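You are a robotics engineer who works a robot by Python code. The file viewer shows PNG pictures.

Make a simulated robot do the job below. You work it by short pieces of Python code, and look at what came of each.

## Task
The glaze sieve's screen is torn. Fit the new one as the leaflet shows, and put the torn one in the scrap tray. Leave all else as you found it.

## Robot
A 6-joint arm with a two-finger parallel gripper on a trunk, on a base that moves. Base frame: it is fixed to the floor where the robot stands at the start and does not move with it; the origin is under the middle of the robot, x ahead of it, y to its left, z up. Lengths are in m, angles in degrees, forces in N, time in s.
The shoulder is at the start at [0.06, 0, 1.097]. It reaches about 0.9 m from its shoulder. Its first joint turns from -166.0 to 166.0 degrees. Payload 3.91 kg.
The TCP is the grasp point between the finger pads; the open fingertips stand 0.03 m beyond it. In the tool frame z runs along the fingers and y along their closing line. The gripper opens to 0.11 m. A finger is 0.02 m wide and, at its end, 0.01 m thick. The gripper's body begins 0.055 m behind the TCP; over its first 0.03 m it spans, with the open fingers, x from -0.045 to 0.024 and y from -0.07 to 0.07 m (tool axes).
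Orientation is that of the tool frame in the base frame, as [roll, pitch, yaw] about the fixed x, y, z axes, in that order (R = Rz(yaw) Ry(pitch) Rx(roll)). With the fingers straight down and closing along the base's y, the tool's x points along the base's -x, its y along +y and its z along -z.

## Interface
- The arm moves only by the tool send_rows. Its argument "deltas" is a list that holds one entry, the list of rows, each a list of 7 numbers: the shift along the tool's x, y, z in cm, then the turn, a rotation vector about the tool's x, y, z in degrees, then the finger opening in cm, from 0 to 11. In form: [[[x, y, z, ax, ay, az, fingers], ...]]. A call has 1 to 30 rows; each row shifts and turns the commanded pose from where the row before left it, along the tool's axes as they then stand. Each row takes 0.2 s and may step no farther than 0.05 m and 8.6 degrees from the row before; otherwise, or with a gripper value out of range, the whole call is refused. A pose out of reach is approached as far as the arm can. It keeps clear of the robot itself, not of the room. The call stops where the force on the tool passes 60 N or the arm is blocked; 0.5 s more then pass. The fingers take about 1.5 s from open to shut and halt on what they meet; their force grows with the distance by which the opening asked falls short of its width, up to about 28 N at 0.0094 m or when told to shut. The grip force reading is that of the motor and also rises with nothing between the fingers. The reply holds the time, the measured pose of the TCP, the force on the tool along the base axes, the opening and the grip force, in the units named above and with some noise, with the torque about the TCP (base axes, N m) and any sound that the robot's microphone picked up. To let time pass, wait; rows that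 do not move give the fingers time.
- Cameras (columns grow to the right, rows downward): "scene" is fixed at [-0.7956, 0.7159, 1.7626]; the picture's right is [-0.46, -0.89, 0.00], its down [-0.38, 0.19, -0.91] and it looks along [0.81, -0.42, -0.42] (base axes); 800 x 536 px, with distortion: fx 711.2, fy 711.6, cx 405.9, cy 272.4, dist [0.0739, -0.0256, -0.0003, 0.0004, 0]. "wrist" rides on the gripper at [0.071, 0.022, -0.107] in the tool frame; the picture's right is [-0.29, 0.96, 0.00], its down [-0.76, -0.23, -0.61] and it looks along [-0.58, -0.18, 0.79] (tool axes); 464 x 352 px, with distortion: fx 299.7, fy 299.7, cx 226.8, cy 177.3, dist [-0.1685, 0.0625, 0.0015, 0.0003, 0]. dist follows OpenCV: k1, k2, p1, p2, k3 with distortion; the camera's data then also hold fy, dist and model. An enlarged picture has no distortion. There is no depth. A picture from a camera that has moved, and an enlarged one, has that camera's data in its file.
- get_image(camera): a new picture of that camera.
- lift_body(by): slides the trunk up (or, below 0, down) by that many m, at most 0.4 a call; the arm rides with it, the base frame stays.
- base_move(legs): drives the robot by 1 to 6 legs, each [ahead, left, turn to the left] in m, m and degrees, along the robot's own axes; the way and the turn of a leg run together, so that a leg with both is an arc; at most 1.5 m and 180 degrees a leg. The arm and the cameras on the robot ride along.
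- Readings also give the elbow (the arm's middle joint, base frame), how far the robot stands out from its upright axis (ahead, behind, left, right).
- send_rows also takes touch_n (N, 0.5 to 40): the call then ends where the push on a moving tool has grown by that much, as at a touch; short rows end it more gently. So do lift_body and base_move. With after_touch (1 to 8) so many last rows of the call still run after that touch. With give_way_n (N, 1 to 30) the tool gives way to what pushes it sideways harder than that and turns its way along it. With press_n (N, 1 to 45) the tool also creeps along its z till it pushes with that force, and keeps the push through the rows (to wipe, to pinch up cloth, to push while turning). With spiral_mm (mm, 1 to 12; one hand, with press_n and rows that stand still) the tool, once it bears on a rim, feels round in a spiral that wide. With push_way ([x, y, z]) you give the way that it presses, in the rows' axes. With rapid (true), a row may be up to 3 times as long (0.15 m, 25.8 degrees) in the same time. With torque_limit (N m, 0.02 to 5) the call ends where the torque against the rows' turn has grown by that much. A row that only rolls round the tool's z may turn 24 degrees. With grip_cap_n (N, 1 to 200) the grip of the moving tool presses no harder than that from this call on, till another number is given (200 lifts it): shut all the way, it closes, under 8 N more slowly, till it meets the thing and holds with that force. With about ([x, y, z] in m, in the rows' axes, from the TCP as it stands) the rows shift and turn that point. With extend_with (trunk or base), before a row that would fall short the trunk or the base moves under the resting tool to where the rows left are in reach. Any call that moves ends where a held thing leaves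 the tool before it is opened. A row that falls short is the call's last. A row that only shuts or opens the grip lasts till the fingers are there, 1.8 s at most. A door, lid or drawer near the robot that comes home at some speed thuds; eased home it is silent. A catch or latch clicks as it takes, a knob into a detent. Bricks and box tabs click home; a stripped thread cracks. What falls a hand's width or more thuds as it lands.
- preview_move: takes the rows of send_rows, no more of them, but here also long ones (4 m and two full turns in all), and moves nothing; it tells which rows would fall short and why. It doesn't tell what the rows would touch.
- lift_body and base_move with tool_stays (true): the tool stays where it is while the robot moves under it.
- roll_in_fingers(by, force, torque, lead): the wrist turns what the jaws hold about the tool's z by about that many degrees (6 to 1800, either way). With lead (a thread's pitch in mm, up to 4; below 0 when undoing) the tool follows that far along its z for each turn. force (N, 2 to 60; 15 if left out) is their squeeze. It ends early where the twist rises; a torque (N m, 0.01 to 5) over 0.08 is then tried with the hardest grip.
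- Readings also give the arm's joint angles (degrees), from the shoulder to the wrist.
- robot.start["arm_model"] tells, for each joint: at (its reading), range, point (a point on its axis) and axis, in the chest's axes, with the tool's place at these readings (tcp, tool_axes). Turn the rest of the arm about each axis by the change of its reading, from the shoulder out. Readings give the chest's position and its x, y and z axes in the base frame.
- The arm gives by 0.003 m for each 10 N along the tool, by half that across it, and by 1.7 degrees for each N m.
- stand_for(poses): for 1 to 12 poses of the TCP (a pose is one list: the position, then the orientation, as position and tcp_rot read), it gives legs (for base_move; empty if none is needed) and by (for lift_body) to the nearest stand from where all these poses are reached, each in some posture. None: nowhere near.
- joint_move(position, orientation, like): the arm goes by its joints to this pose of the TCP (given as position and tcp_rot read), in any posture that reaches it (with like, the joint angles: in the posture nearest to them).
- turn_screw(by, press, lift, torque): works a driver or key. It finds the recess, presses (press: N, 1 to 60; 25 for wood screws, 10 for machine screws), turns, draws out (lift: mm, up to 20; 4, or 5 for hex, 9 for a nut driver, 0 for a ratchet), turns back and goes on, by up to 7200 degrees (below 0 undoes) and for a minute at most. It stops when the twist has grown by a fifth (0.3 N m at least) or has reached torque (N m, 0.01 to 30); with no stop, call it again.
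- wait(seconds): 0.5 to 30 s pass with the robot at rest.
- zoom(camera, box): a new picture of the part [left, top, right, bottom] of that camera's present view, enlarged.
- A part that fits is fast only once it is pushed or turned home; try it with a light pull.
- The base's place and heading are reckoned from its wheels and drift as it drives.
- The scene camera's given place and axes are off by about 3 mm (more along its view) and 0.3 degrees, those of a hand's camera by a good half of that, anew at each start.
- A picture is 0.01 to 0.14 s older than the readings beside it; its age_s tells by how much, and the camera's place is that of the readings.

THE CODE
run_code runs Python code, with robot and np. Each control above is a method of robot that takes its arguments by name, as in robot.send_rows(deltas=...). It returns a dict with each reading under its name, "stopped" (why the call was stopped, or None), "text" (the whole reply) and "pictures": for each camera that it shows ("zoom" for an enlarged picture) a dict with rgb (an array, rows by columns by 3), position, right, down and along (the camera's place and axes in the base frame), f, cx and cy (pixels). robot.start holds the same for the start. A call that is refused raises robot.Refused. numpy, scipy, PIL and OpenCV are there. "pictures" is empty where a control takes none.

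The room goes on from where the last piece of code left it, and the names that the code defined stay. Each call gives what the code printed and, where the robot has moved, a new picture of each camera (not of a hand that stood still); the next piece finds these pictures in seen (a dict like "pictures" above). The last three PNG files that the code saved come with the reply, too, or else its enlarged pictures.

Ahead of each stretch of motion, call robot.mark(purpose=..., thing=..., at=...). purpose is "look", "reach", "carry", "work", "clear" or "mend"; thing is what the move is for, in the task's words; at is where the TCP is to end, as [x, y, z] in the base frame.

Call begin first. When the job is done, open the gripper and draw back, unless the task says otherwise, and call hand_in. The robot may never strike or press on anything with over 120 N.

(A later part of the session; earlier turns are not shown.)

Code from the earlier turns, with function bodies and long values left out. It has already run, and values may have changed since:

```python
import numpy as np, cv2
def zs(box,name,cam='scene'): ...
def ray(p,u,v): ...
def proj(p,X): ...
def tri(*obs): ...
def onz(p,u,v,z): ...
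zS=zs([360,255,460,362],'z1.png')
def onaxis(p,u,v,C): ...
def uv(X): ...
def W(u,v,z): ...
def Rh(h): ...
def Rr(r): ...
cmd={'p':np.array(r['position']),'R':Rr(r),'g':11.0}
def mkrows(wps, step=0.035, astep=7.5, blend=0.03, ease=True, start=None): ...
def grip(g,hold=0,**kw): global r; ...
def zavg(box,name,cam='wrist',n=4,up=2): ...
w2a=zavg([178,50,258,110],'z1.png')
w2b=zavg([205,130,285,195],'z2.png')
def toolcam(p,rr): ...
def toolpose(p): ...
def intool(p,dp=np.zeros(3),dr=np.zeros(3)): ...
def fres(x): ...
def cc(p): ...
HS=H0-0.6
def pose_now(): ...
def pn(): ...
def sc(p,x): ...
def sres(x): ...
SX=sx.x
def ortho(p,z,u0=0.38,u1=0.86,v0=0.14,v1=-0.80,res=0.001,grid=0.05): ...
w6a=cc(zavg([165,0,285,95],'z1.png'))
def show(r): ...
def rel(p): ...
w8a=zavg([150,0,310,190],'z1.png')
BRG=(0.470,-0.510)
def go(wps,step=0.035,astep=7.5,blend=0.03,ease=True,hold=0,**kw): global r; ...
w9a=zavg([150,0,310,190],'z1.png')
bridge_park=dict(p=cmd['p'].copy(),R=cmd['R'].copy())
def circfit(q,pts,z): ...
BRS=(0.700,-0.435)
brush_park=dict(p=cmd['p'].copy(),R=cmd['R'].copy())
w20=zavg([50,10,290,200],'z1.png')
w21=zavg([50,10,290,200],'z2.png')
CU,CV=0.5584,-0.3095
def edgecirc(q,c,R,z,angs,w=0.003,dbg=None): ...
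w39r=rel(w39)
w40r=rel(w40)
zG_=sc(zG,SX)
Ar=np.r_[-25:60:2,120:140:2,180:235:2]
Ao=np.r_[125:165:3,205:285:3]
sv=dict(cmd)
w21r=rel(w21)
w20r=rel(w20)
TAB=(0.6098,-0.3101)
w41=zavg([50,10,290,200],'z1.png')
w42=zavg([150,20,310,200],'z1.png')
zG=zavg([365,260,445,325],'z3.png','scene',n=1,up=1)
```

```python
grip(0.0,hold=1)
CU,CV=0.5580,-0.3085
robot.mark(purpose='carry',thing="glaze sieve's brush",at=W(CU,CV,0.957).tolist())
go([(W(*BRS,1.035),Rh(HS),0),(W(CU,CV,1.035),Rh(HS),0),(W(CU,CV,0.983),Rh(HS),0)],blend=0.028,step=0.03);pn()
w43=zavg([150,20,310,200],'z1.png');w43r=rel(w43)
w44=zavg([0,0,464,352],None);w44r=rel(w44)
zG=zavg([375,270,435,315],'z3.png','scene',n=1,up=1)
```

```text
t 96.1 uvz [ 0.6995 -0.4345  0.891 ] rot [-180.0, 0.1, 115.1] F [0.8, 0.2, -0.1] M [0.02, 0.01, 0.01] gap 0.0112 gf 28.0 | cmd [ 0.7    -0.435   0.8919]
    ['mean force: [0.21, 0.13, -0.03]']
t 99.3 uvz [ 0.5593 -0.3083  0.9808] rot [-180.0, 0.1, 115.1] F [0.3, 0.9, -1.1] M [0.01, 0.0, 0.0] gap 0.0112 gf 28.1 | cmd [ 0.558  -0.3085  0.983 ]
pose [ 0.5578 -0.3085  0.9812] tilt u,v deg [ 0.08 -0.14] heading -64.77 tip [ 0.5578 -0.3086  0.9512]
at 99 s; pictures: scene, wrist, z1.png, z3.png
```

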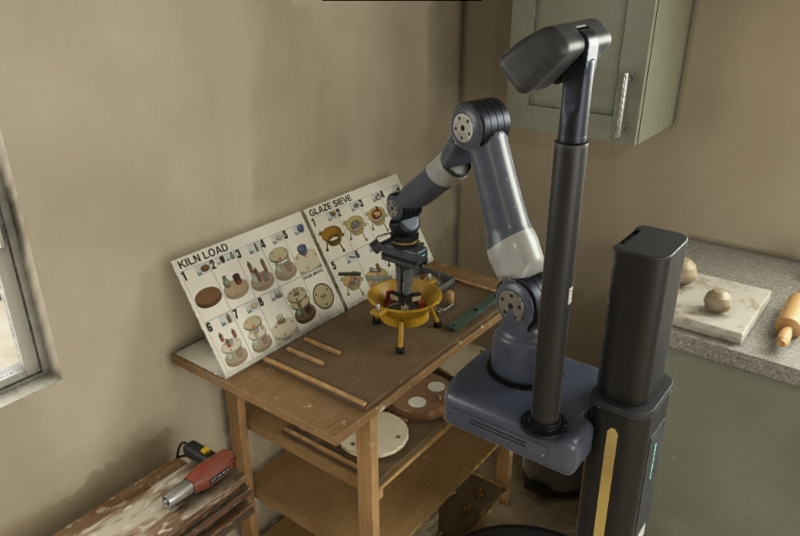

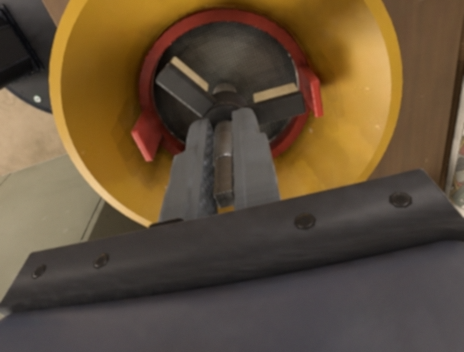

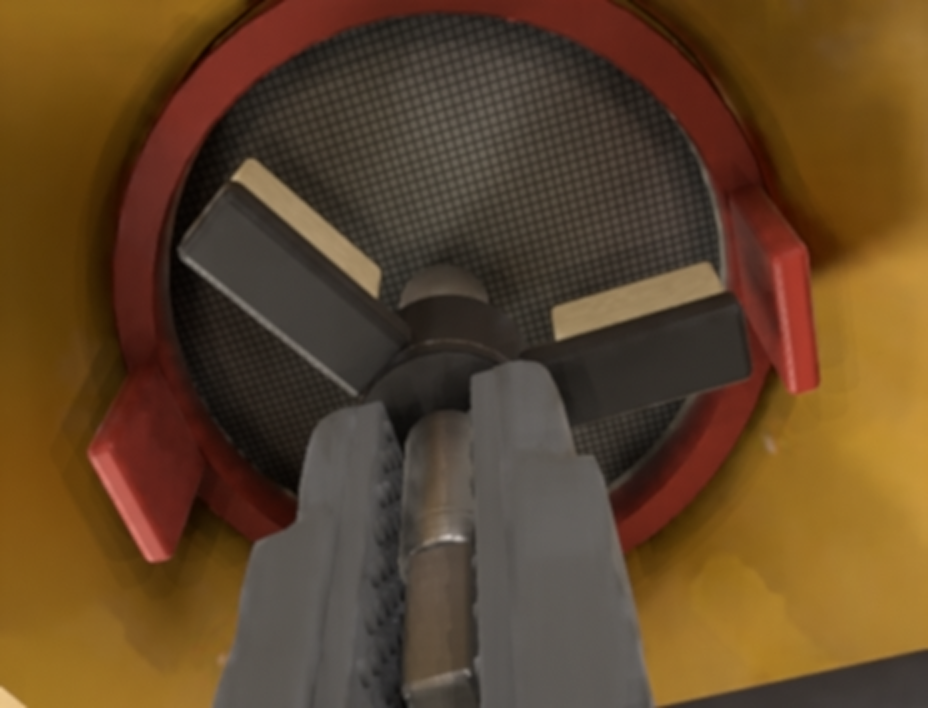

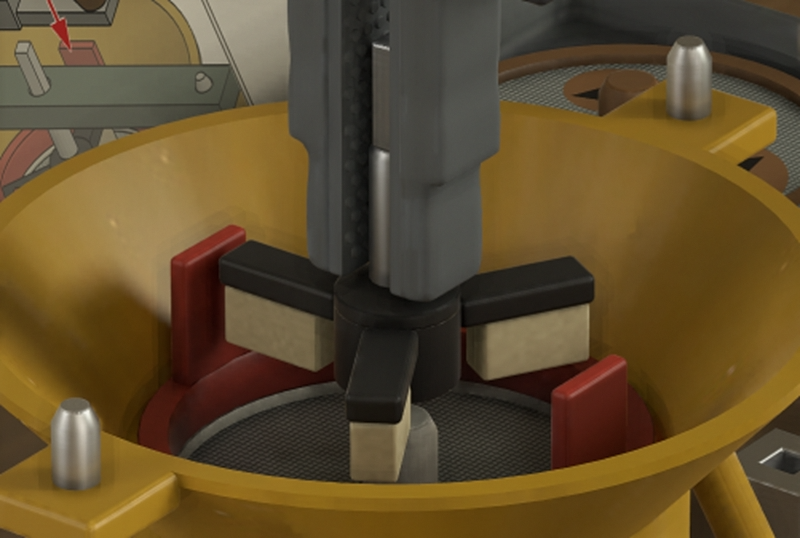

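```python
zG_=sc(zG,SX);z80=sc(zavg([365,260,445,325],None,'scene',n=1,up=1),SX)
Bs=onz(z80,400.3,371,0.915);px=proj(zG_,[Bs,Bs+[0,0,0.02]]);print(px,zG_['f']/np.linalg.norm(Bs-zG_['position']))
print('ring in',edgecirc(w43r,(CU,CV),0.049,0.913,np.r_[20:170:3],w=0.003),edgecirc(w43r,(CU,CV),0.049,0.9145,np.r_[20:170:3],w=0.003))
print('boss base',edgecirc(w43r,(CU-0.001,CV-0.001),0.008,0.899,np.r_[10:150:6],w=0.002,dbg='z1.png'))
print('hub top',edgecirc(w43r,(CU,CV),0.0115,0.9462,np.r_[10:150:6],w=0.002,dbg='z2.png'))
for z in (0.944,0.9455,0.947):
    print(z,'rim out',edgecirc(w44r,(CU,CV),0.096-(z-0.9455)*0.6,z,np.r_[-40:50:2,145:232:2],w=0.0035))
```

```text
[[400.9574 416.7042]
 [400.8937 333.6853]] 4654.452243045794
ring in (array([ 0.5575, -0.3091,  0.0488]), 37, 0.21) (array([ 0.5578, -0.3086,  0.0485]), 35, 0.19)
boss base (array([ 0.5571, -0.3089,  0.008 ]), 24, 0.09)
hub top (array([ 0.5574, -0.3091,  0.0124]), 22, 0.58)
0.944 rim out (array([ 0.557 , -0.3105,  0.0974]), 76, 0.08)
0.9455 rim out (array([ 0.5572, -0.3098,  0.0964]), 77, 0.09)
0.947 rim out (array([ 0.5575, -0.309 ,  0.0955]), 75, 0.08)
at 99 s; pictures: z1.png, z2.png
```

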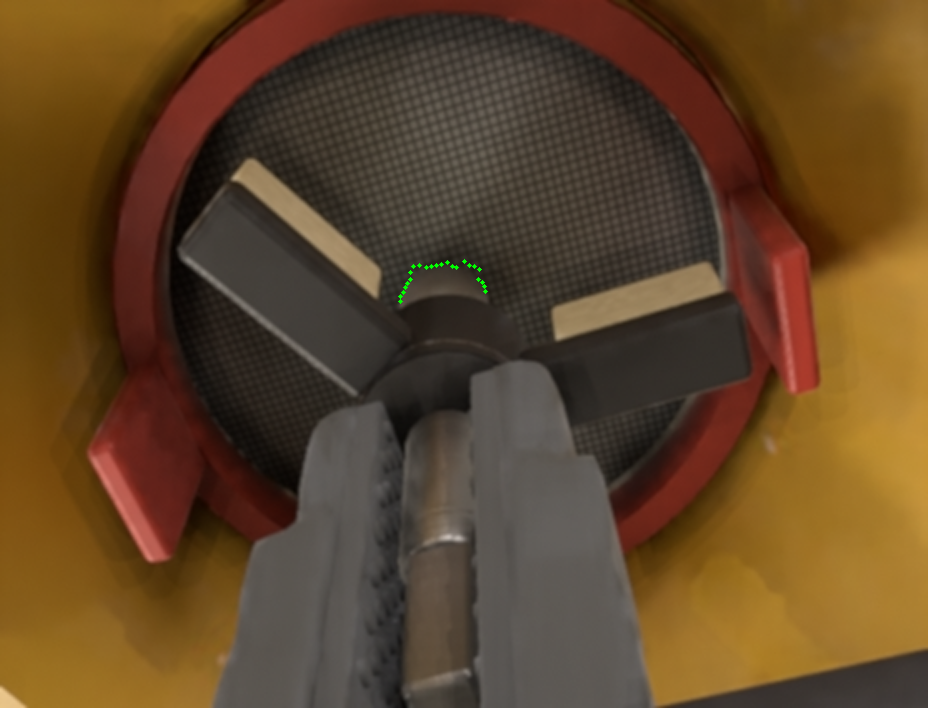

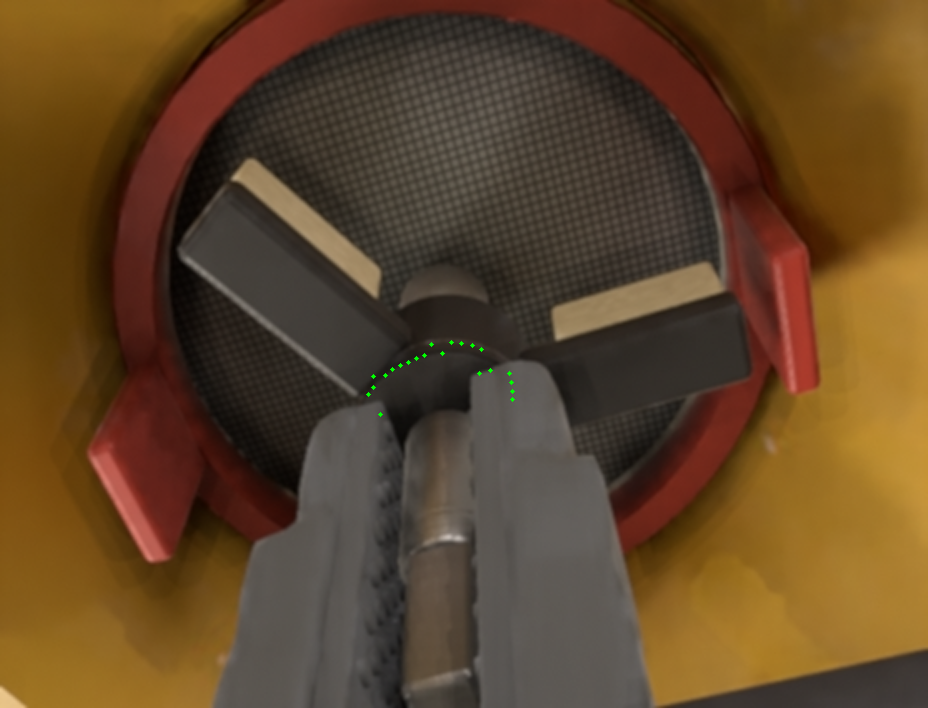

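```python
CU,CV=0.5574,-0.3088
go([(W(CU,CV,0.979),Rh(HS),0),(W(CU,CV,0.951),Rh(HS),0)],step=0.004,ease=False,blend=0.001,touch_n=5);pn()
w45=zavg([150,20,310,200],'z1.png');w45r=rel(w45)
zG=zavg([375,270,435,315],'z3.png','scene',n=1,up=1)
```

```text
t 101.6 uvz [ 0.5589 -0.3081  0.9555] rot [-180.0, 0.1, 115.1] F [-1.0, 0.1, -0.8] M [-0.02, 0.01, 0.0] gap 0.0112 gf 28.1 | cmd [ 0.5574 -0.3088  0.9558]
    ["stopped in row 9: the force on the tool changed by as much as was asked; the commanded pose now lies on the row's line, as far along as the tool got"]
pose [ 0.557  -0.3074  0.9561] tilt u,v deg [-0.02 -0.12] heading -64.87 tip [ 0.557  -0.3075  0.9261]
at 102 s; pictures: scene, wrist, z1.png, z3.png
```

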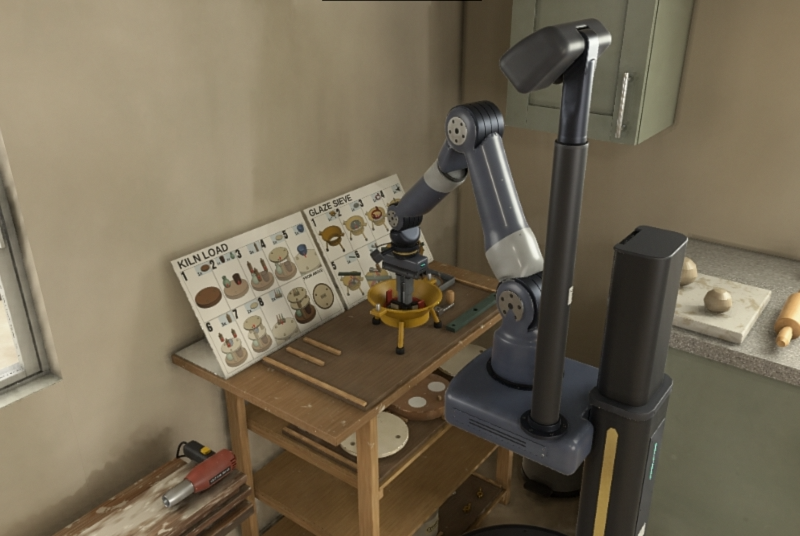

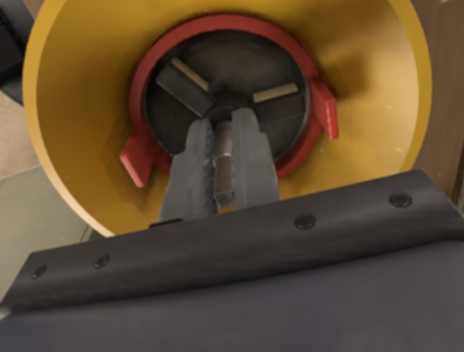

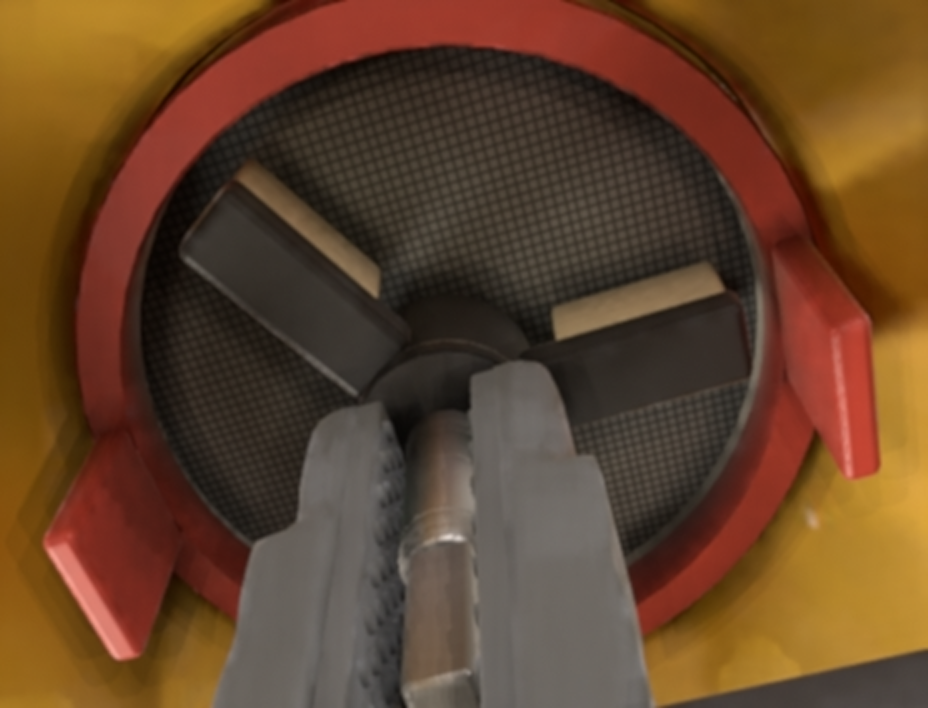

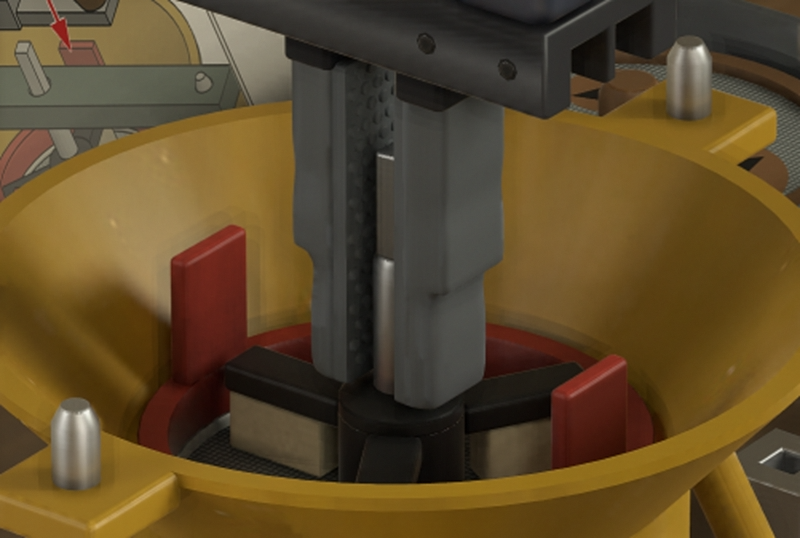

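```python
robot.mark(purpose='clear',thing="glaze sieve's brush",at=W(CU,CV,1.03).tolist())
grip(2.6)
robot.mark(purpose='reach',thing="glaze sieve's bridge",at=bridge_park['p'].tolist())
go([(W(CU,CV,1.05),Rh(HS),3.6),(W(*BRG,1.035),Rh(HS),4.4),(W(*BRG,0.8628),Rh(HS),4.4)],blend=0.035);pn()
w46=zavg([150,0,310,190],'z1.png');w46r=rel(w46)
wC1=zavg([340,0,464,160],'z2.png');wC1r=rel(wC1)
zG=zavg([360,255,460,362],'z3.png','scene',n=1,up=1)
```

```text
t 102.3 uvz [ 0.5588 -0.3075  0.9557] rot [-180.0, 0.1, 115.1] F [0.3, -0.5, 0.0] M [-0.02, 0.0, -0.01] gap 0.026 gf 0.0 | cmd [ 0.5574 -0.3088  0.9558]
    ['mean force: [0.16, -0.21, -0.27]']
t 105.6 uvz [ 0.4703 -0.5088  0.8618] rot [180.0, -0.2, 115.2] F [-1.0, 0.2, 1.6] M [-0.02, 0.12, -0.04] gap 0.0444 gf 0.2 | cmd [ 0.47   -0.51    0.8628]
pose [ 0.4693 -0.5089  0.8623] tilt u,v deg [0.13 0.16] heading -64.86 tip [ 0.4694 -0.5088  0.8323]
at 106 s; pictures: scene, wrist, z1.png, z2.png, z3.png
```

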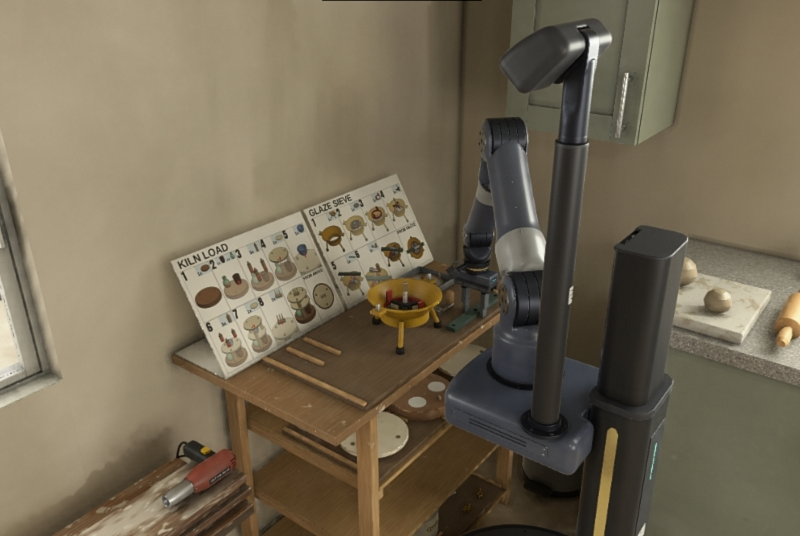

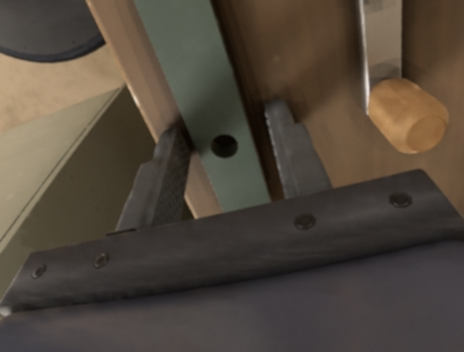

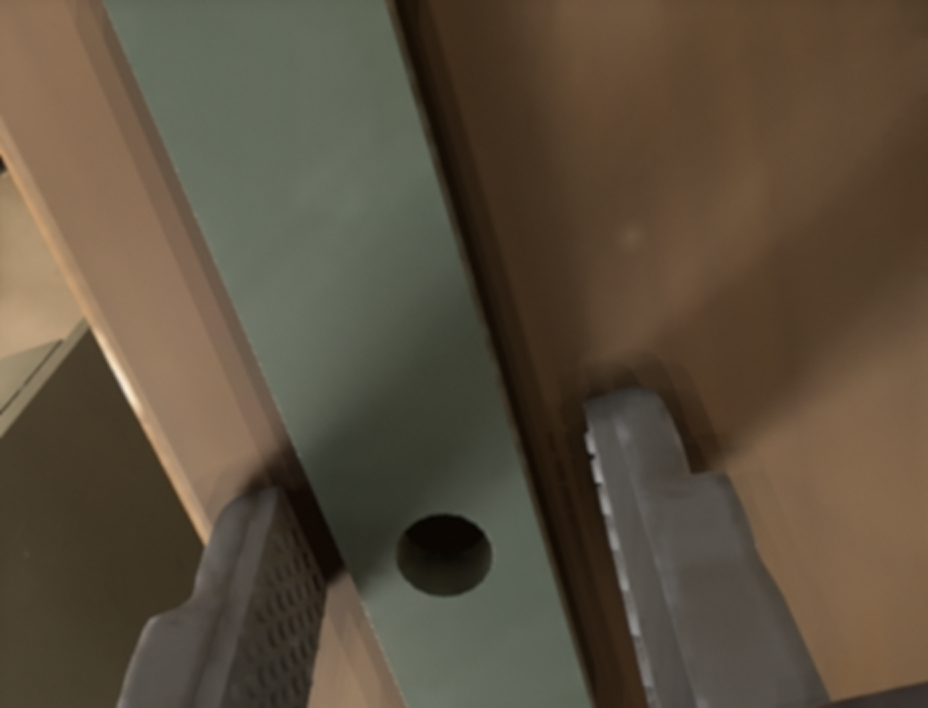

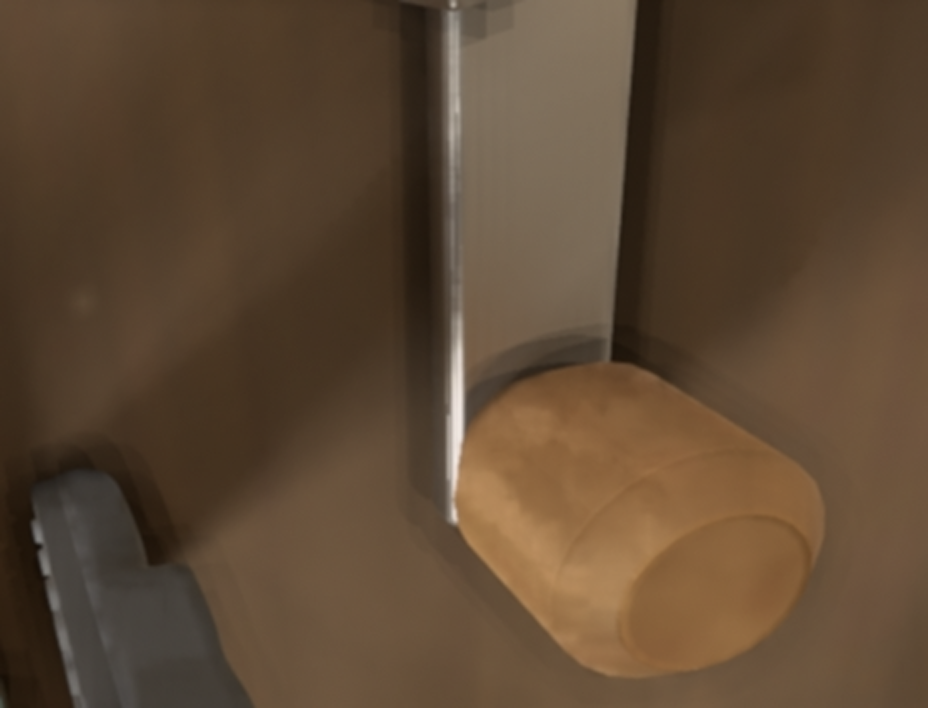

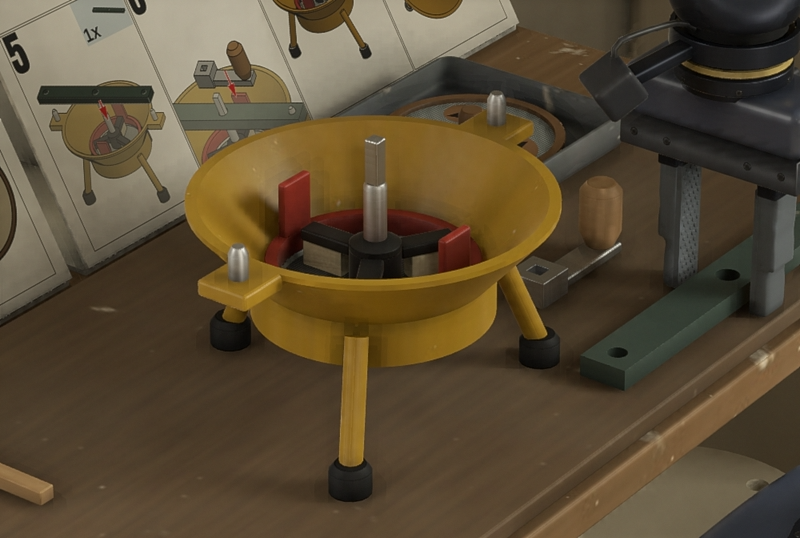

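```python
go([(W(BRG[0]-0.0005,BRG[1]-0.0003,0.8633),Rh(HS),3.4)],ease=False)
grip(0.0,hold=1)
CU,CV=0.5577,-0.3085
robot.mark(purpose='carry',thing="glaze sieve's bridge",at=W(CU,CV,0.9765).tolist())
go([(W(*BRG,1.04),Rh(HS),0),(W(CU,CV,1.04),Rh(HS),0),(W(CU,CV,1.019),Rh(HS),0)],blend=0.04,step=0.03);pn()
w47=zavg([150,0,310,190],'z1.png');w47r=rel(w47)
w48=zavg([0,0,464,352],None);w48r=rel(w48)
zG=zavg([368,255,442,312],'z3.png','scene',n=1,up=1)
```

```text
t 106.2 uvz [ 0.47   -0.5101  0.8628] rot [180.0, -0.2, 115.2] F [0.3, -0.2, -0.7] M [0.01, -0.01, 0.02] gap 0.0343 gf 0.0 | cmd [ 0.4695 -0.5103  0.8633]
t 107.0 uvz [ 0.4703 -0.5104  0.8625] rot [-179.9, -0.3, 115.2] F [0.0, -0.7, -0.1] M [0.03, -0.01, 0.01] gap 0.0279 gf 28.1 | cmd [ 0.4695 -0.5103  0.8633]
    ['mean force: [-0.28, -0.21, 0.37]']
t 110.5 uvz [ 0.5583 -0.3086  1.0178] rot [-179.9, -0.3, 115.2] F [0.4, 0.0, -2.1] M [-0.01, -0.02, 0.01] gap 0.0279 gf 27.5 | cmd [ 0.5577 -0.3085  1.019 ]
pose [ 0.5567 -0.3064  1.0188] tilt u,v deg [-0.17  0.25] heading -64.91 tip [ 0.5566 -0.3063  0.9888]
at 110 s; pictures: scene, wrist, z1.png, z3.png
```

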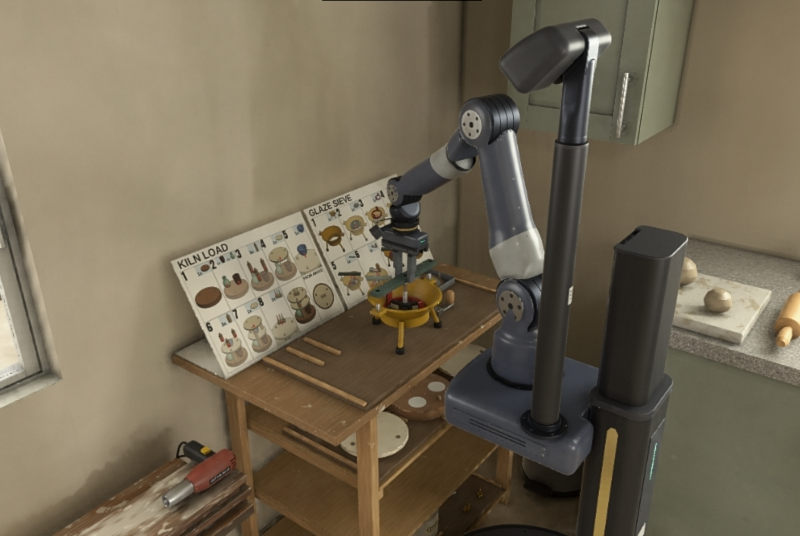

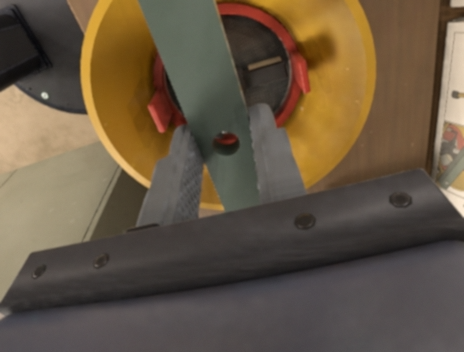

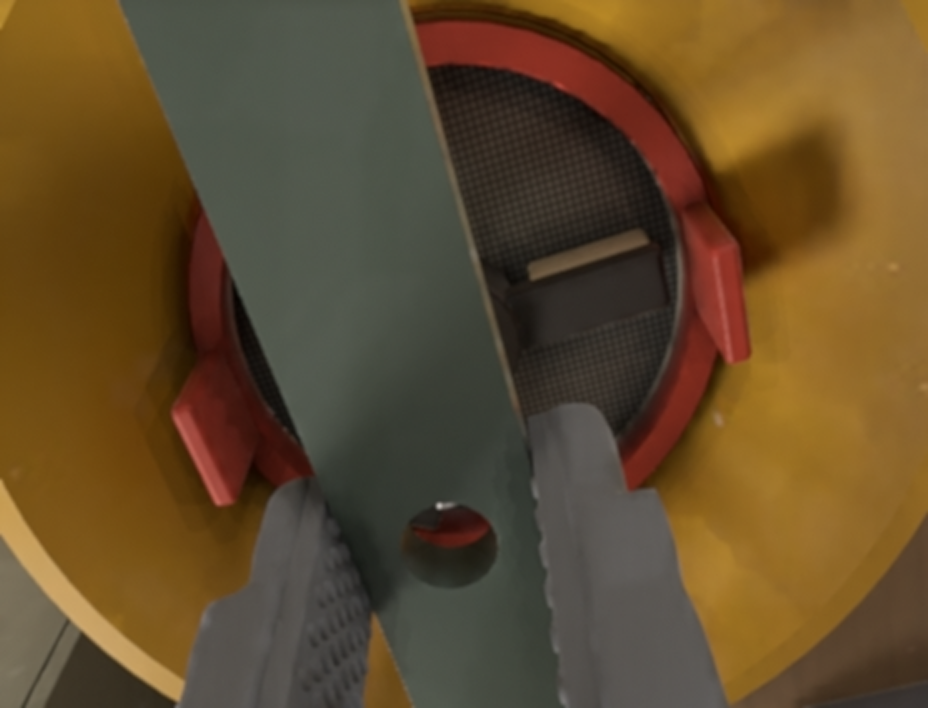

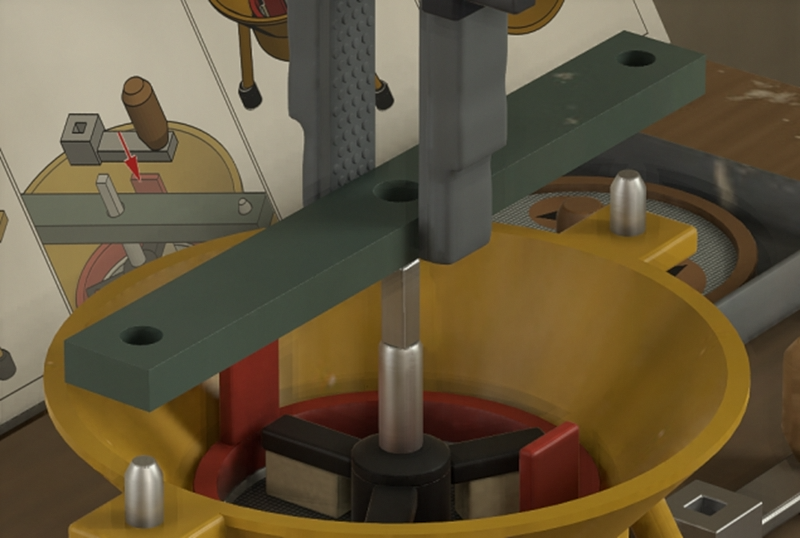

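```python
zG_=sc(zG,SX);SR=np.array(zG_['right'])
zt=1.0005
for n,h,p,zp in [('L',(141.5,335),(144,461),0.9645),('C',(396,190.5),(401,345),0.957),('R',(636,58.5),(628,174),0.9645)]:
    Hh=onz(zG_,*h,zt);Pp=onz(zG_,*p,zp);o,d=ray(zG_,*p);lat=np.cross(d,[0,0,1]);lat/=np.linalg.norm(lat)
    print(n,uv(Hh),uv(Pp),'pin minus hole, to scene right mm',round((Pp-Hh)@lat*1000,2))
zt=1.019-0.0185
print('hole',edgecirc(w47r,(CU,CV),0.0064,zt,np.r_[0:360:10],w=0.0015))
sv=dict(cmd);cmd['p']=W(0.5599,-0.308,1.023);w9r=rel(w9a);cmd['p']=W(0.5599,-0.308,0.9765);w8r=rel(w8a);cmd.update(sv)
print('hole then',edgecirc(w9r,(0.5599,-0.308),0.0064,1.023-0.0185,np.r_[0:360:10],w=0.0015))
print('ring now',edgecirc(w47r,(CU,CV),0.049,0.9125,np.r_[20:85:2,150:185:2,-60:-35:2],w=0.003))
print('ring then',edgecirc(w9r,(0.5599,-0.308),0.049,0.9125,np.r_[20:85:2,150:185:2,-60:-35:2],w=0.003))
print('ring seated',edgecirc(w8r,(0.5599,-0.308),0.049,0.9125,np.r_[20:85:2,150:185:2],w=0.003))
for nm,q,tp in (('now',w47r,[(739,245),(750,358),(172,412),(214,504)]),('then',w9r,[(727,233),(738,347),(171,402),(212,494)])):
    print(nm,'tabs mean',np.mean([uv(onz(q,*a,0.942)) for a in tp],0))
print('brush arm now',uv(onz(w47r,659,247,0.917)),uv(onz(w47r,668,304,0.917)),'then',uv(onz(w9r,648,233,0.917)),uv(onz(w9r,659,290,0.917)))
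for z in (0.944,0.9455,0.947):
    print(z,'rim out',edgecirc(w48r,(CU,CV),0.096-(z-0.9455)*0.6,z,np.r_[-50:50:2,135:232:2],w=0.0035))
```

```text
L [ 0.5582 -0.1991  1.0005] [ 0.558  -0.1989  0.9645] pin minus hole, to scene right mm 0.03
C [ 0.5573 -0.3068  1.0005] [ 0.5533 -0.3036  0.957 ] pin minus hole, to scene right mm 1.3
R [ 0.5547 -0.4155  1.0005] [ 0.5568 -0.4154  0.9645] pin minus hole, to scene right mm -1.74
hole (array([ 0.5577, -0.309 ,  0.0068]), 36, 0.08)
hole then (array([ 0.5598, -0.3091,  0.0068]), 32, 0.07)
ring now (array([ 0.5585, -0.3101,  0.0486]), 62, 0.08)
ring then (array([ 0.5597, -0.3087,  0.0485]), 56, 0.08)
ring seated (array([ 0.5597, -0.3085,  0.0481]), 50, 0.08)
now tabs mean [ 0.5587 -0.3096  0.942 ]
then tabs mean [ 0.5599 -0.3083  0.942 ]
brush arm now [ 0.6016 -0.3046  0.917 ] [ 0.6013 -0.3161  0.917 ] then [ 0.6026 -0.3021  0.917 ] [ 0.6026 -0.3137  0.917 ]
0.944 rim out (array([ 0.5582, -0.3109,  0.0966]), 85, 0.11)
0.9455 rim out (array([ 0.5584, -0.3103,  0.0958]), 83, 0.1)
0.947 rim out (array([ 0.5586, -0.3097,  0.095 ]), 84, 0.08)
at 110 s; pictures: none, as the robot has not moved
```

```python
zL=sc(zavg([368,286,398,314],'z1.png','scene',n=2,up=1),SX)
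zC=sc(zavg([392,270,420,304],'z2.png','scene',n=2,up=1),SX)
zR=sc(zavg([418,256,444,282],'z3.png','scene',n=2,up=1),SX)
print(zL['f'],zC['f'],zR['f'])
```

```text
11361.8 11254.7 11361.8
at 110 s; pictures: z1.png, z2.png, z3.png
```

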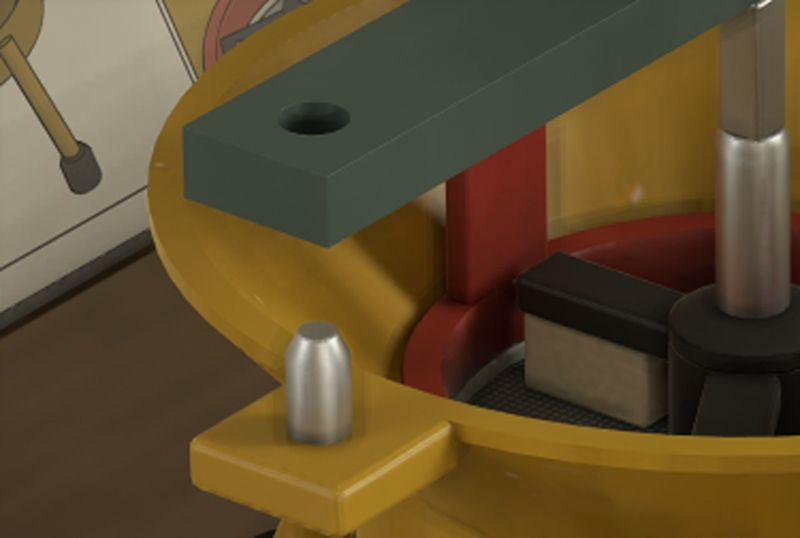

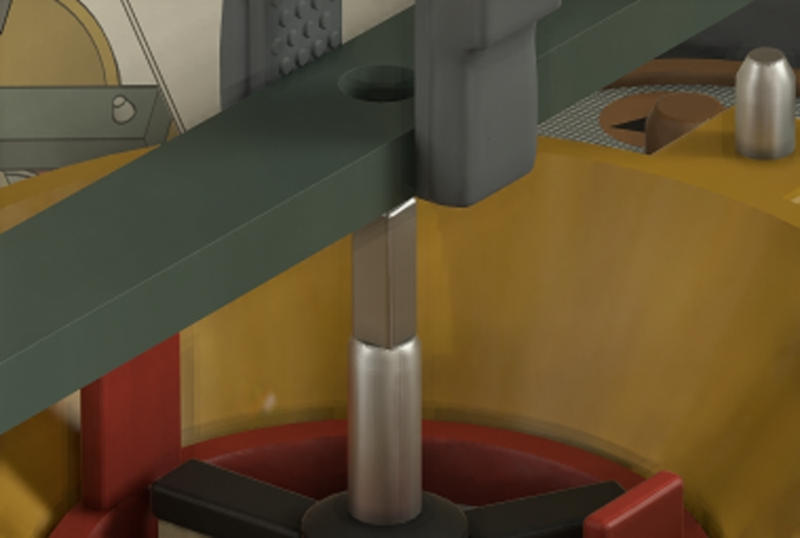

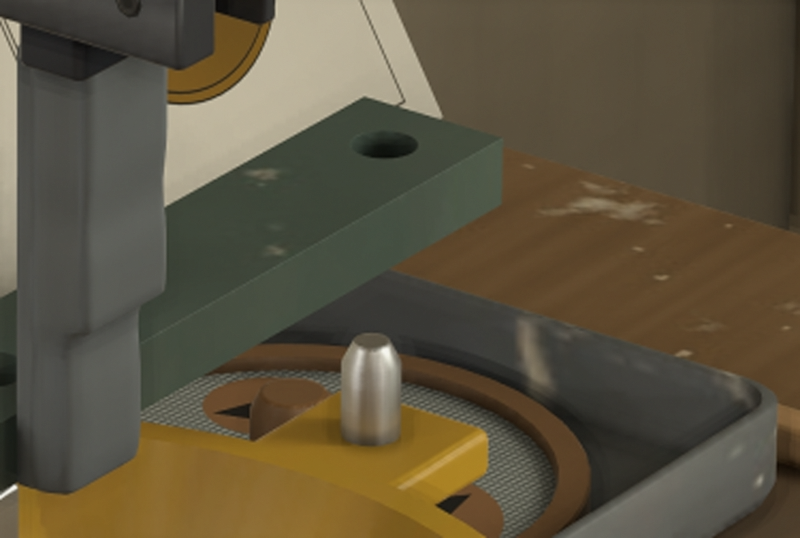

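```python
for n,q,h,p,zp in [('L',zL,(314,118),(319,331),0.9645),('C',zC,(380.5,83),(384.5,215),0.978),('R',zR,(385,144.5),(372.5,340.5),0.9645)]:
    Hh=onz(q,*h,1.0005);Pp=onz(q,*p,zp);o,d=ray(q,*p);lat=np.cross(d,[0,0,1]);lat/=np.linalg.norm(lat)
    print(n,uv(Hh),uv(Pp),'pin minus hole, to scene right mm',round((Pp-Hh)@lat*1000,2),uv(lat))
print('hole dia',np.linalg.norm(onz(zL,278,118,1.0005)-onz(zL,350,118,1.0005)),'pin',np.linalg.norm(onz(zL,286,400,0.952)-onz(zL,353,400,0.952)),'shaft',np.linalg.norm(onz(zC,349,400,0.946)-onz(zC,422,400,0.946)))
for nm,q,zt_,pts in (('now',w47r,1.0005,[(120,0),(300,440),(408,0),(515,400)]),('seated',w8r,0.958,[(113,0),(297,440),(399,0),(513,400)])):
    P=[uv(onz(q,*a,zt_)) for a in pts];print(nm,np.round(P,4).tolist())
```

```text
L [ 0.558  -0.1989  1.0005] [ 0.5578 -0.1988  0.9645] pin minus hole, to scene right mm 0.14 [-0.778  -0.6283  0.    ]
C [ 0.5567 -0.307   1.0005] [ 0.5552 -0.306   0.978 ] pin minus hole, to scene right mm 0.62 [-0.8042 -0.5943  0.    ]
R [ 0.5546 -0.4156  1.0005] [ 0.5564 -0.4155  0.9645] pin minus hole, to scene right mm -1.56 [-0.826  -0.5637  0.    ]
hole dia 0.01082586046119786 pin 0.01020087122257362 shaft 0.01171496129311882
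now [[0.5452, -0.2368, 1.0005], [0.544, -0.2876, 1.0005], [0.5734, -0.2457, 1.0005], [0.5723, -0.2907, 1.0005]]
seated [[0.5467, -0.2361, 0.958], [0.5458, -0.287, 0.958], [0.5747, -0.2449, 0.958], [0.5743, -0.2902, 0.958]]
at 110 s; pictures: none, as the robot has not moved
```

```python
HB=HS+0.57
bu,bv=CU+0.0008,CV-0.0009
go([(W(bu,bv,1.015),Rh(HB),0),(W(bu,bv,0.971),Rh(HB),0)],step=0.004,ease=False,blend=0.001,touch_n=9);pn()
w49=zavg([150,0,310,190],'z1.png');w49r=rel(w49)
zG=zavg([360,255,460,330],'z3.png','scene',n=1,up=1)
```

```text
t 113.7 uvz [ 0.5587 -0.3075  0.977 ] rot [180.0, -0.2, 115.8] F [-0.2, 1.2, -1.7] M [0.11, 0.16, -0.05] gap 0.0279 gf 28.1 | cmd [ 0.5585 -0.3094  0.9774]
    ['heard: snap', "stopped in row 13: the force on the tool changed by as much as was asked; the commanded pose now lies on the row's line, as far along as the tool got"]
pose [ 0.5587 -0.307   0.9779] tilt u,v deg [-0.05  0.12] heading -64.19 tip [ 0.5587 -0.307   0.9479]
at 114 s; pictures: scene, wrist, z1.png, z3.png
```

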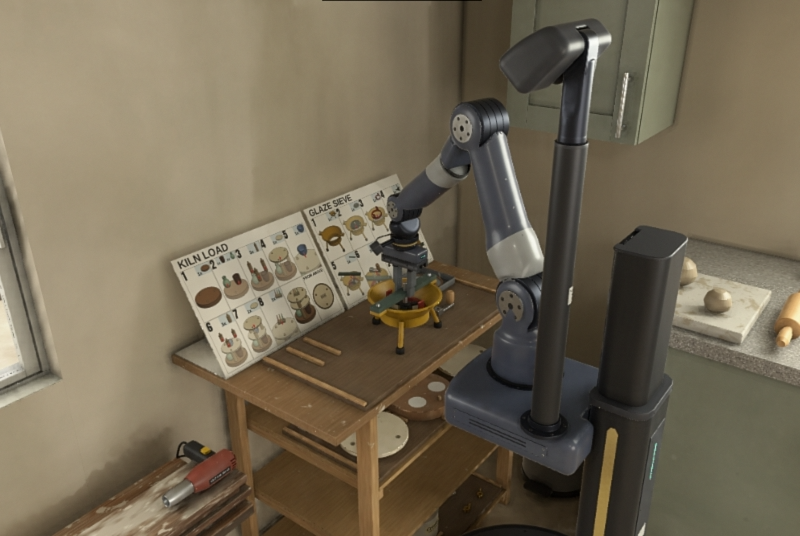

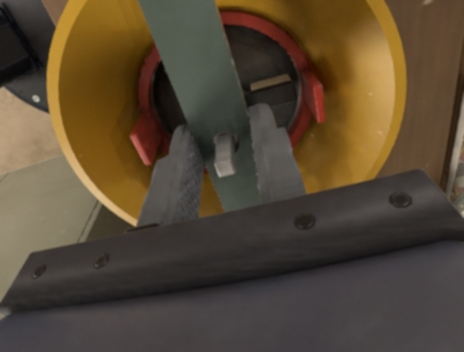

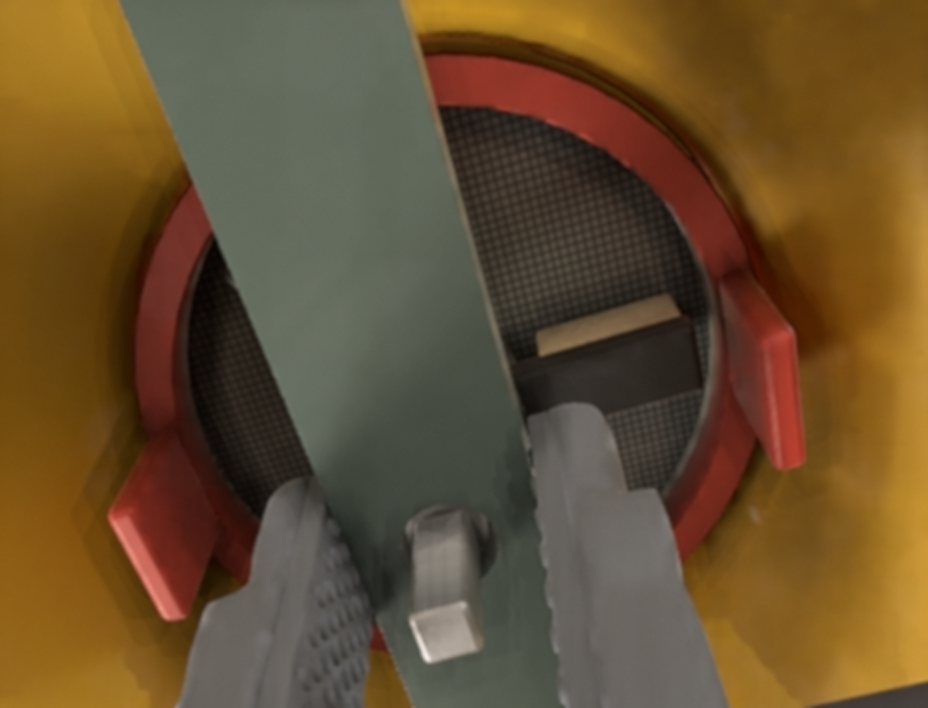

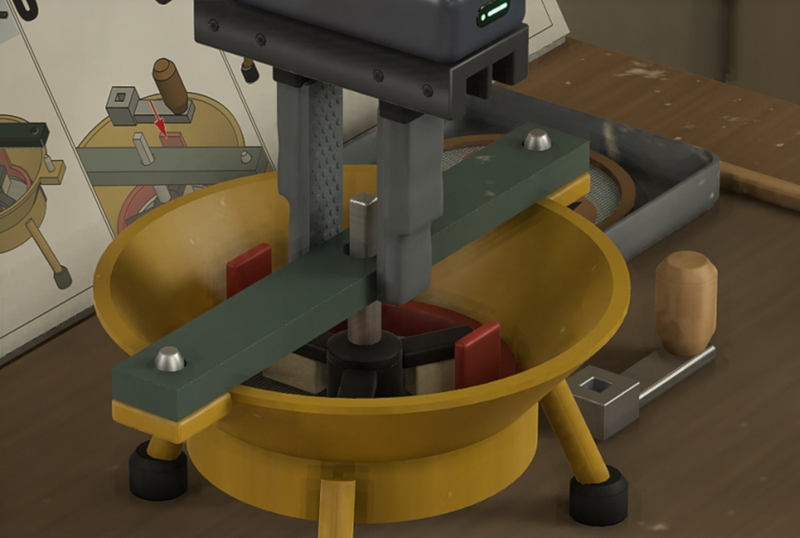

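```python
w50=zavg([195,135,255,180],'z1.png');w50r=rel(w50)
zK=sc(zavg([428,282,464,316],'z2.png','scene',n=2,up=1),SX)
zS_=sc(zS,SX)
X,e=tri((cc(w2b),392,406),(zS_,443,55));print('seated handle top',uv(X),e)
X,e=tri((cc(w2a),452,425),(zS_,372,148));print('seated hub top',uv(X),e)
print('seated handle base (scene)',uv(onaxis(zS_,443,122,tri((cc(w2b),392,406),(zS_,443,55))[0])))
X,e=tri((w6a,497,560),(wC1r,716,592));print('lying handle top',uv(X),e)
zG=zavg([395,270,415,290],'z3.png','scene',n=2,up=1)
```

```text
seated handle top [ 0.5564 -0.3667  1.0046] [0.00042133398190536607, 0.0004213339819055911]
seated hub top [ 0.557  -0.3076  0.9749] [0.0010936446421701738, 0.0010936446421701239]
seated handle base (scene) [ 0.5564 -0.3667  0.9664]
lying handle top [ 0.5491 -0.508   0.8784] [1.1262123352990316e-05, 1.126212335298464e-05]
at 114 s; pictures: z1.png, z2.png, z3.png
```

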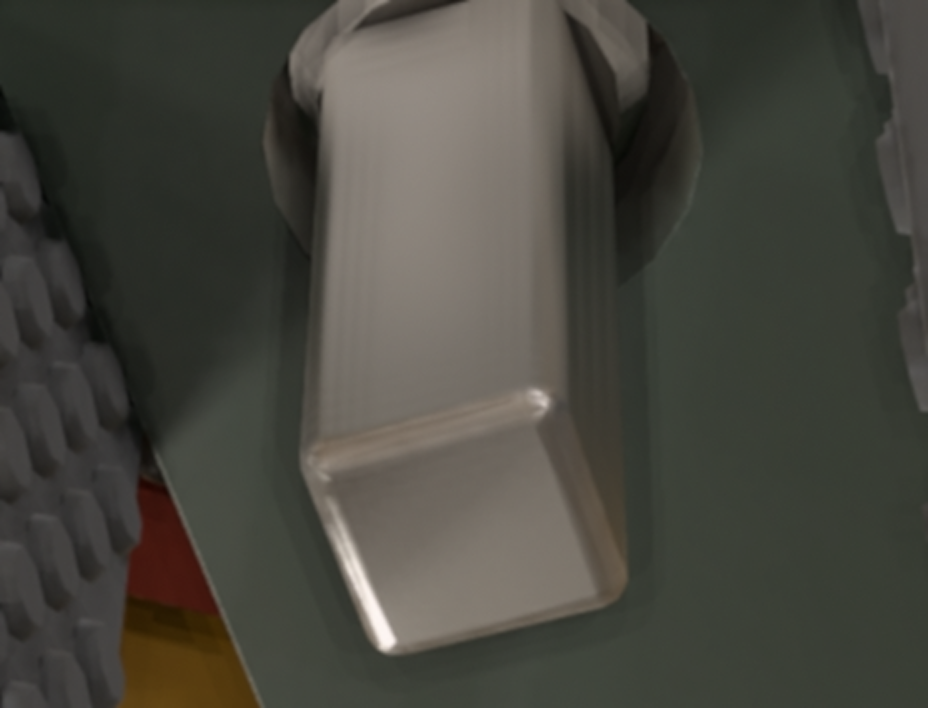

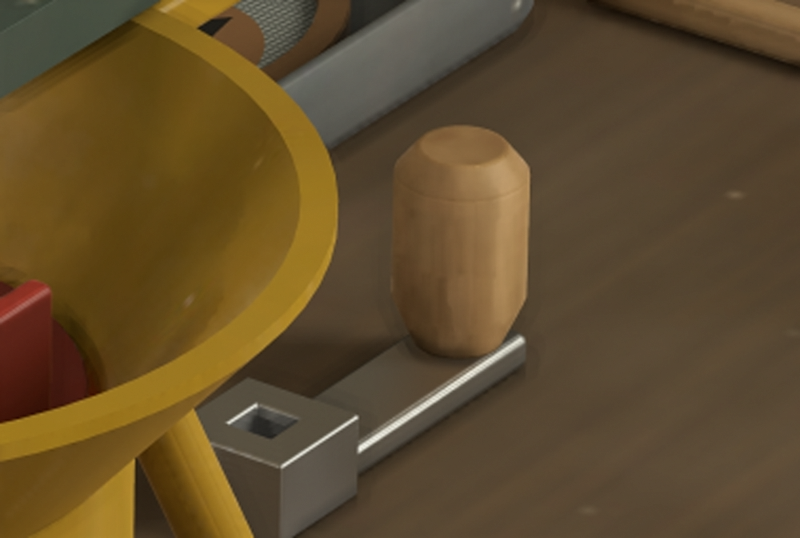

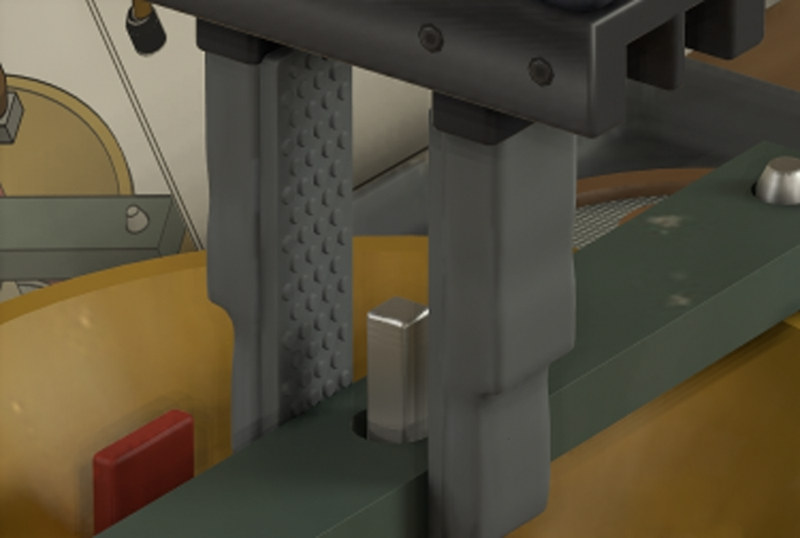

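```python
T=np.array([uv(onz(w50r,a,b,0.9795)) for a,b in [(328,478),(537,420),(598,596),(393,647)]]);print(T,T.mean(0))
def sqyaw(T):
    # corners in order (u-,v+),(u+,v+),(u+,v-),(u-,v-); yaw of the square against the table axes, deg
    e=(T[1]-T[0])+(T[2]-T[3]);f=(T[0]-T[3])+(T[1]-T[2]);return np.degrees(np.arctan2(e[1],e[0])),np.degrees(np.arctan2(-f[0],f[1]))
print('shaft yaw',sqyaw(T))
robot.mark(purpose='clear',thing="glaze sieve's bridge",at=W(bu,bv,1.03).tolist())
grip(4.2)
HK=HS-30
HND=(0.5493,-0.5080)
robot.mark(purpose='reach',thing="glaze sieve's crank",at=W(*HND,0.879).tolist())
go([(W(bu,bv,1.045),Rh(HB),4.2),(W(*HND,1.035),Rh(HK),4.2),(W(*HND,0.925),Rh(HK),4.2)],blend=0.03);pn()
w51=zavg([90,0,310,170],'z1.png');w51r=rel(w51)
zG=zavg([370,220,490,330],'z2.png','scene',n=1,up=1)
zG2=zavg([360,255,460,330],'z3.png','scene',n=1,up=1)
```

```text
[[ 0.5549 -0.3073  0.9795]
 [ 0.5611 -0.3071  0.9795]
 [ 0.561  -0.3135  0.9795]
 [ 0.5548 -0.3135  0.9795]] [ 0.558  -0.3104  0.9795]
shaft yaw (np.float64(0.9797524066826829), np.float64(-0.6435146633064411))
t 114.4 uvz [ 0.5579 -0.3084  0.9778] rot [180.0, -0.2, 115.7] F [0.3, 0.5, -0.8] M [0.01, 0.03, 0.0] gap 0.0415 gf 0.1 | cmd [ 0.5585 -0.3094  0.9774]
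    ['mean force: [0.2, 0.14, -0.02]']
t 117.4 uvz [ 0.5486 -0.5059  0.9261] rot [179.9, 0.1, 85.5] F [1.1, 0.5, 0.5] M [-0.03, -0.03, 0.0] gap 0.0415 gf 0.1 | cmd [ 0.5493 -0.508   0.925 ]
pose [ 0.5471 -0.5059  0.9275] tilt u,v deg [-0.08 -0.12] heading -94.43 tip [ 0.547  -0.506   0.8975]
at 117 s; pictures: scene, wrist, z1.png, z2.png, z3.png
```

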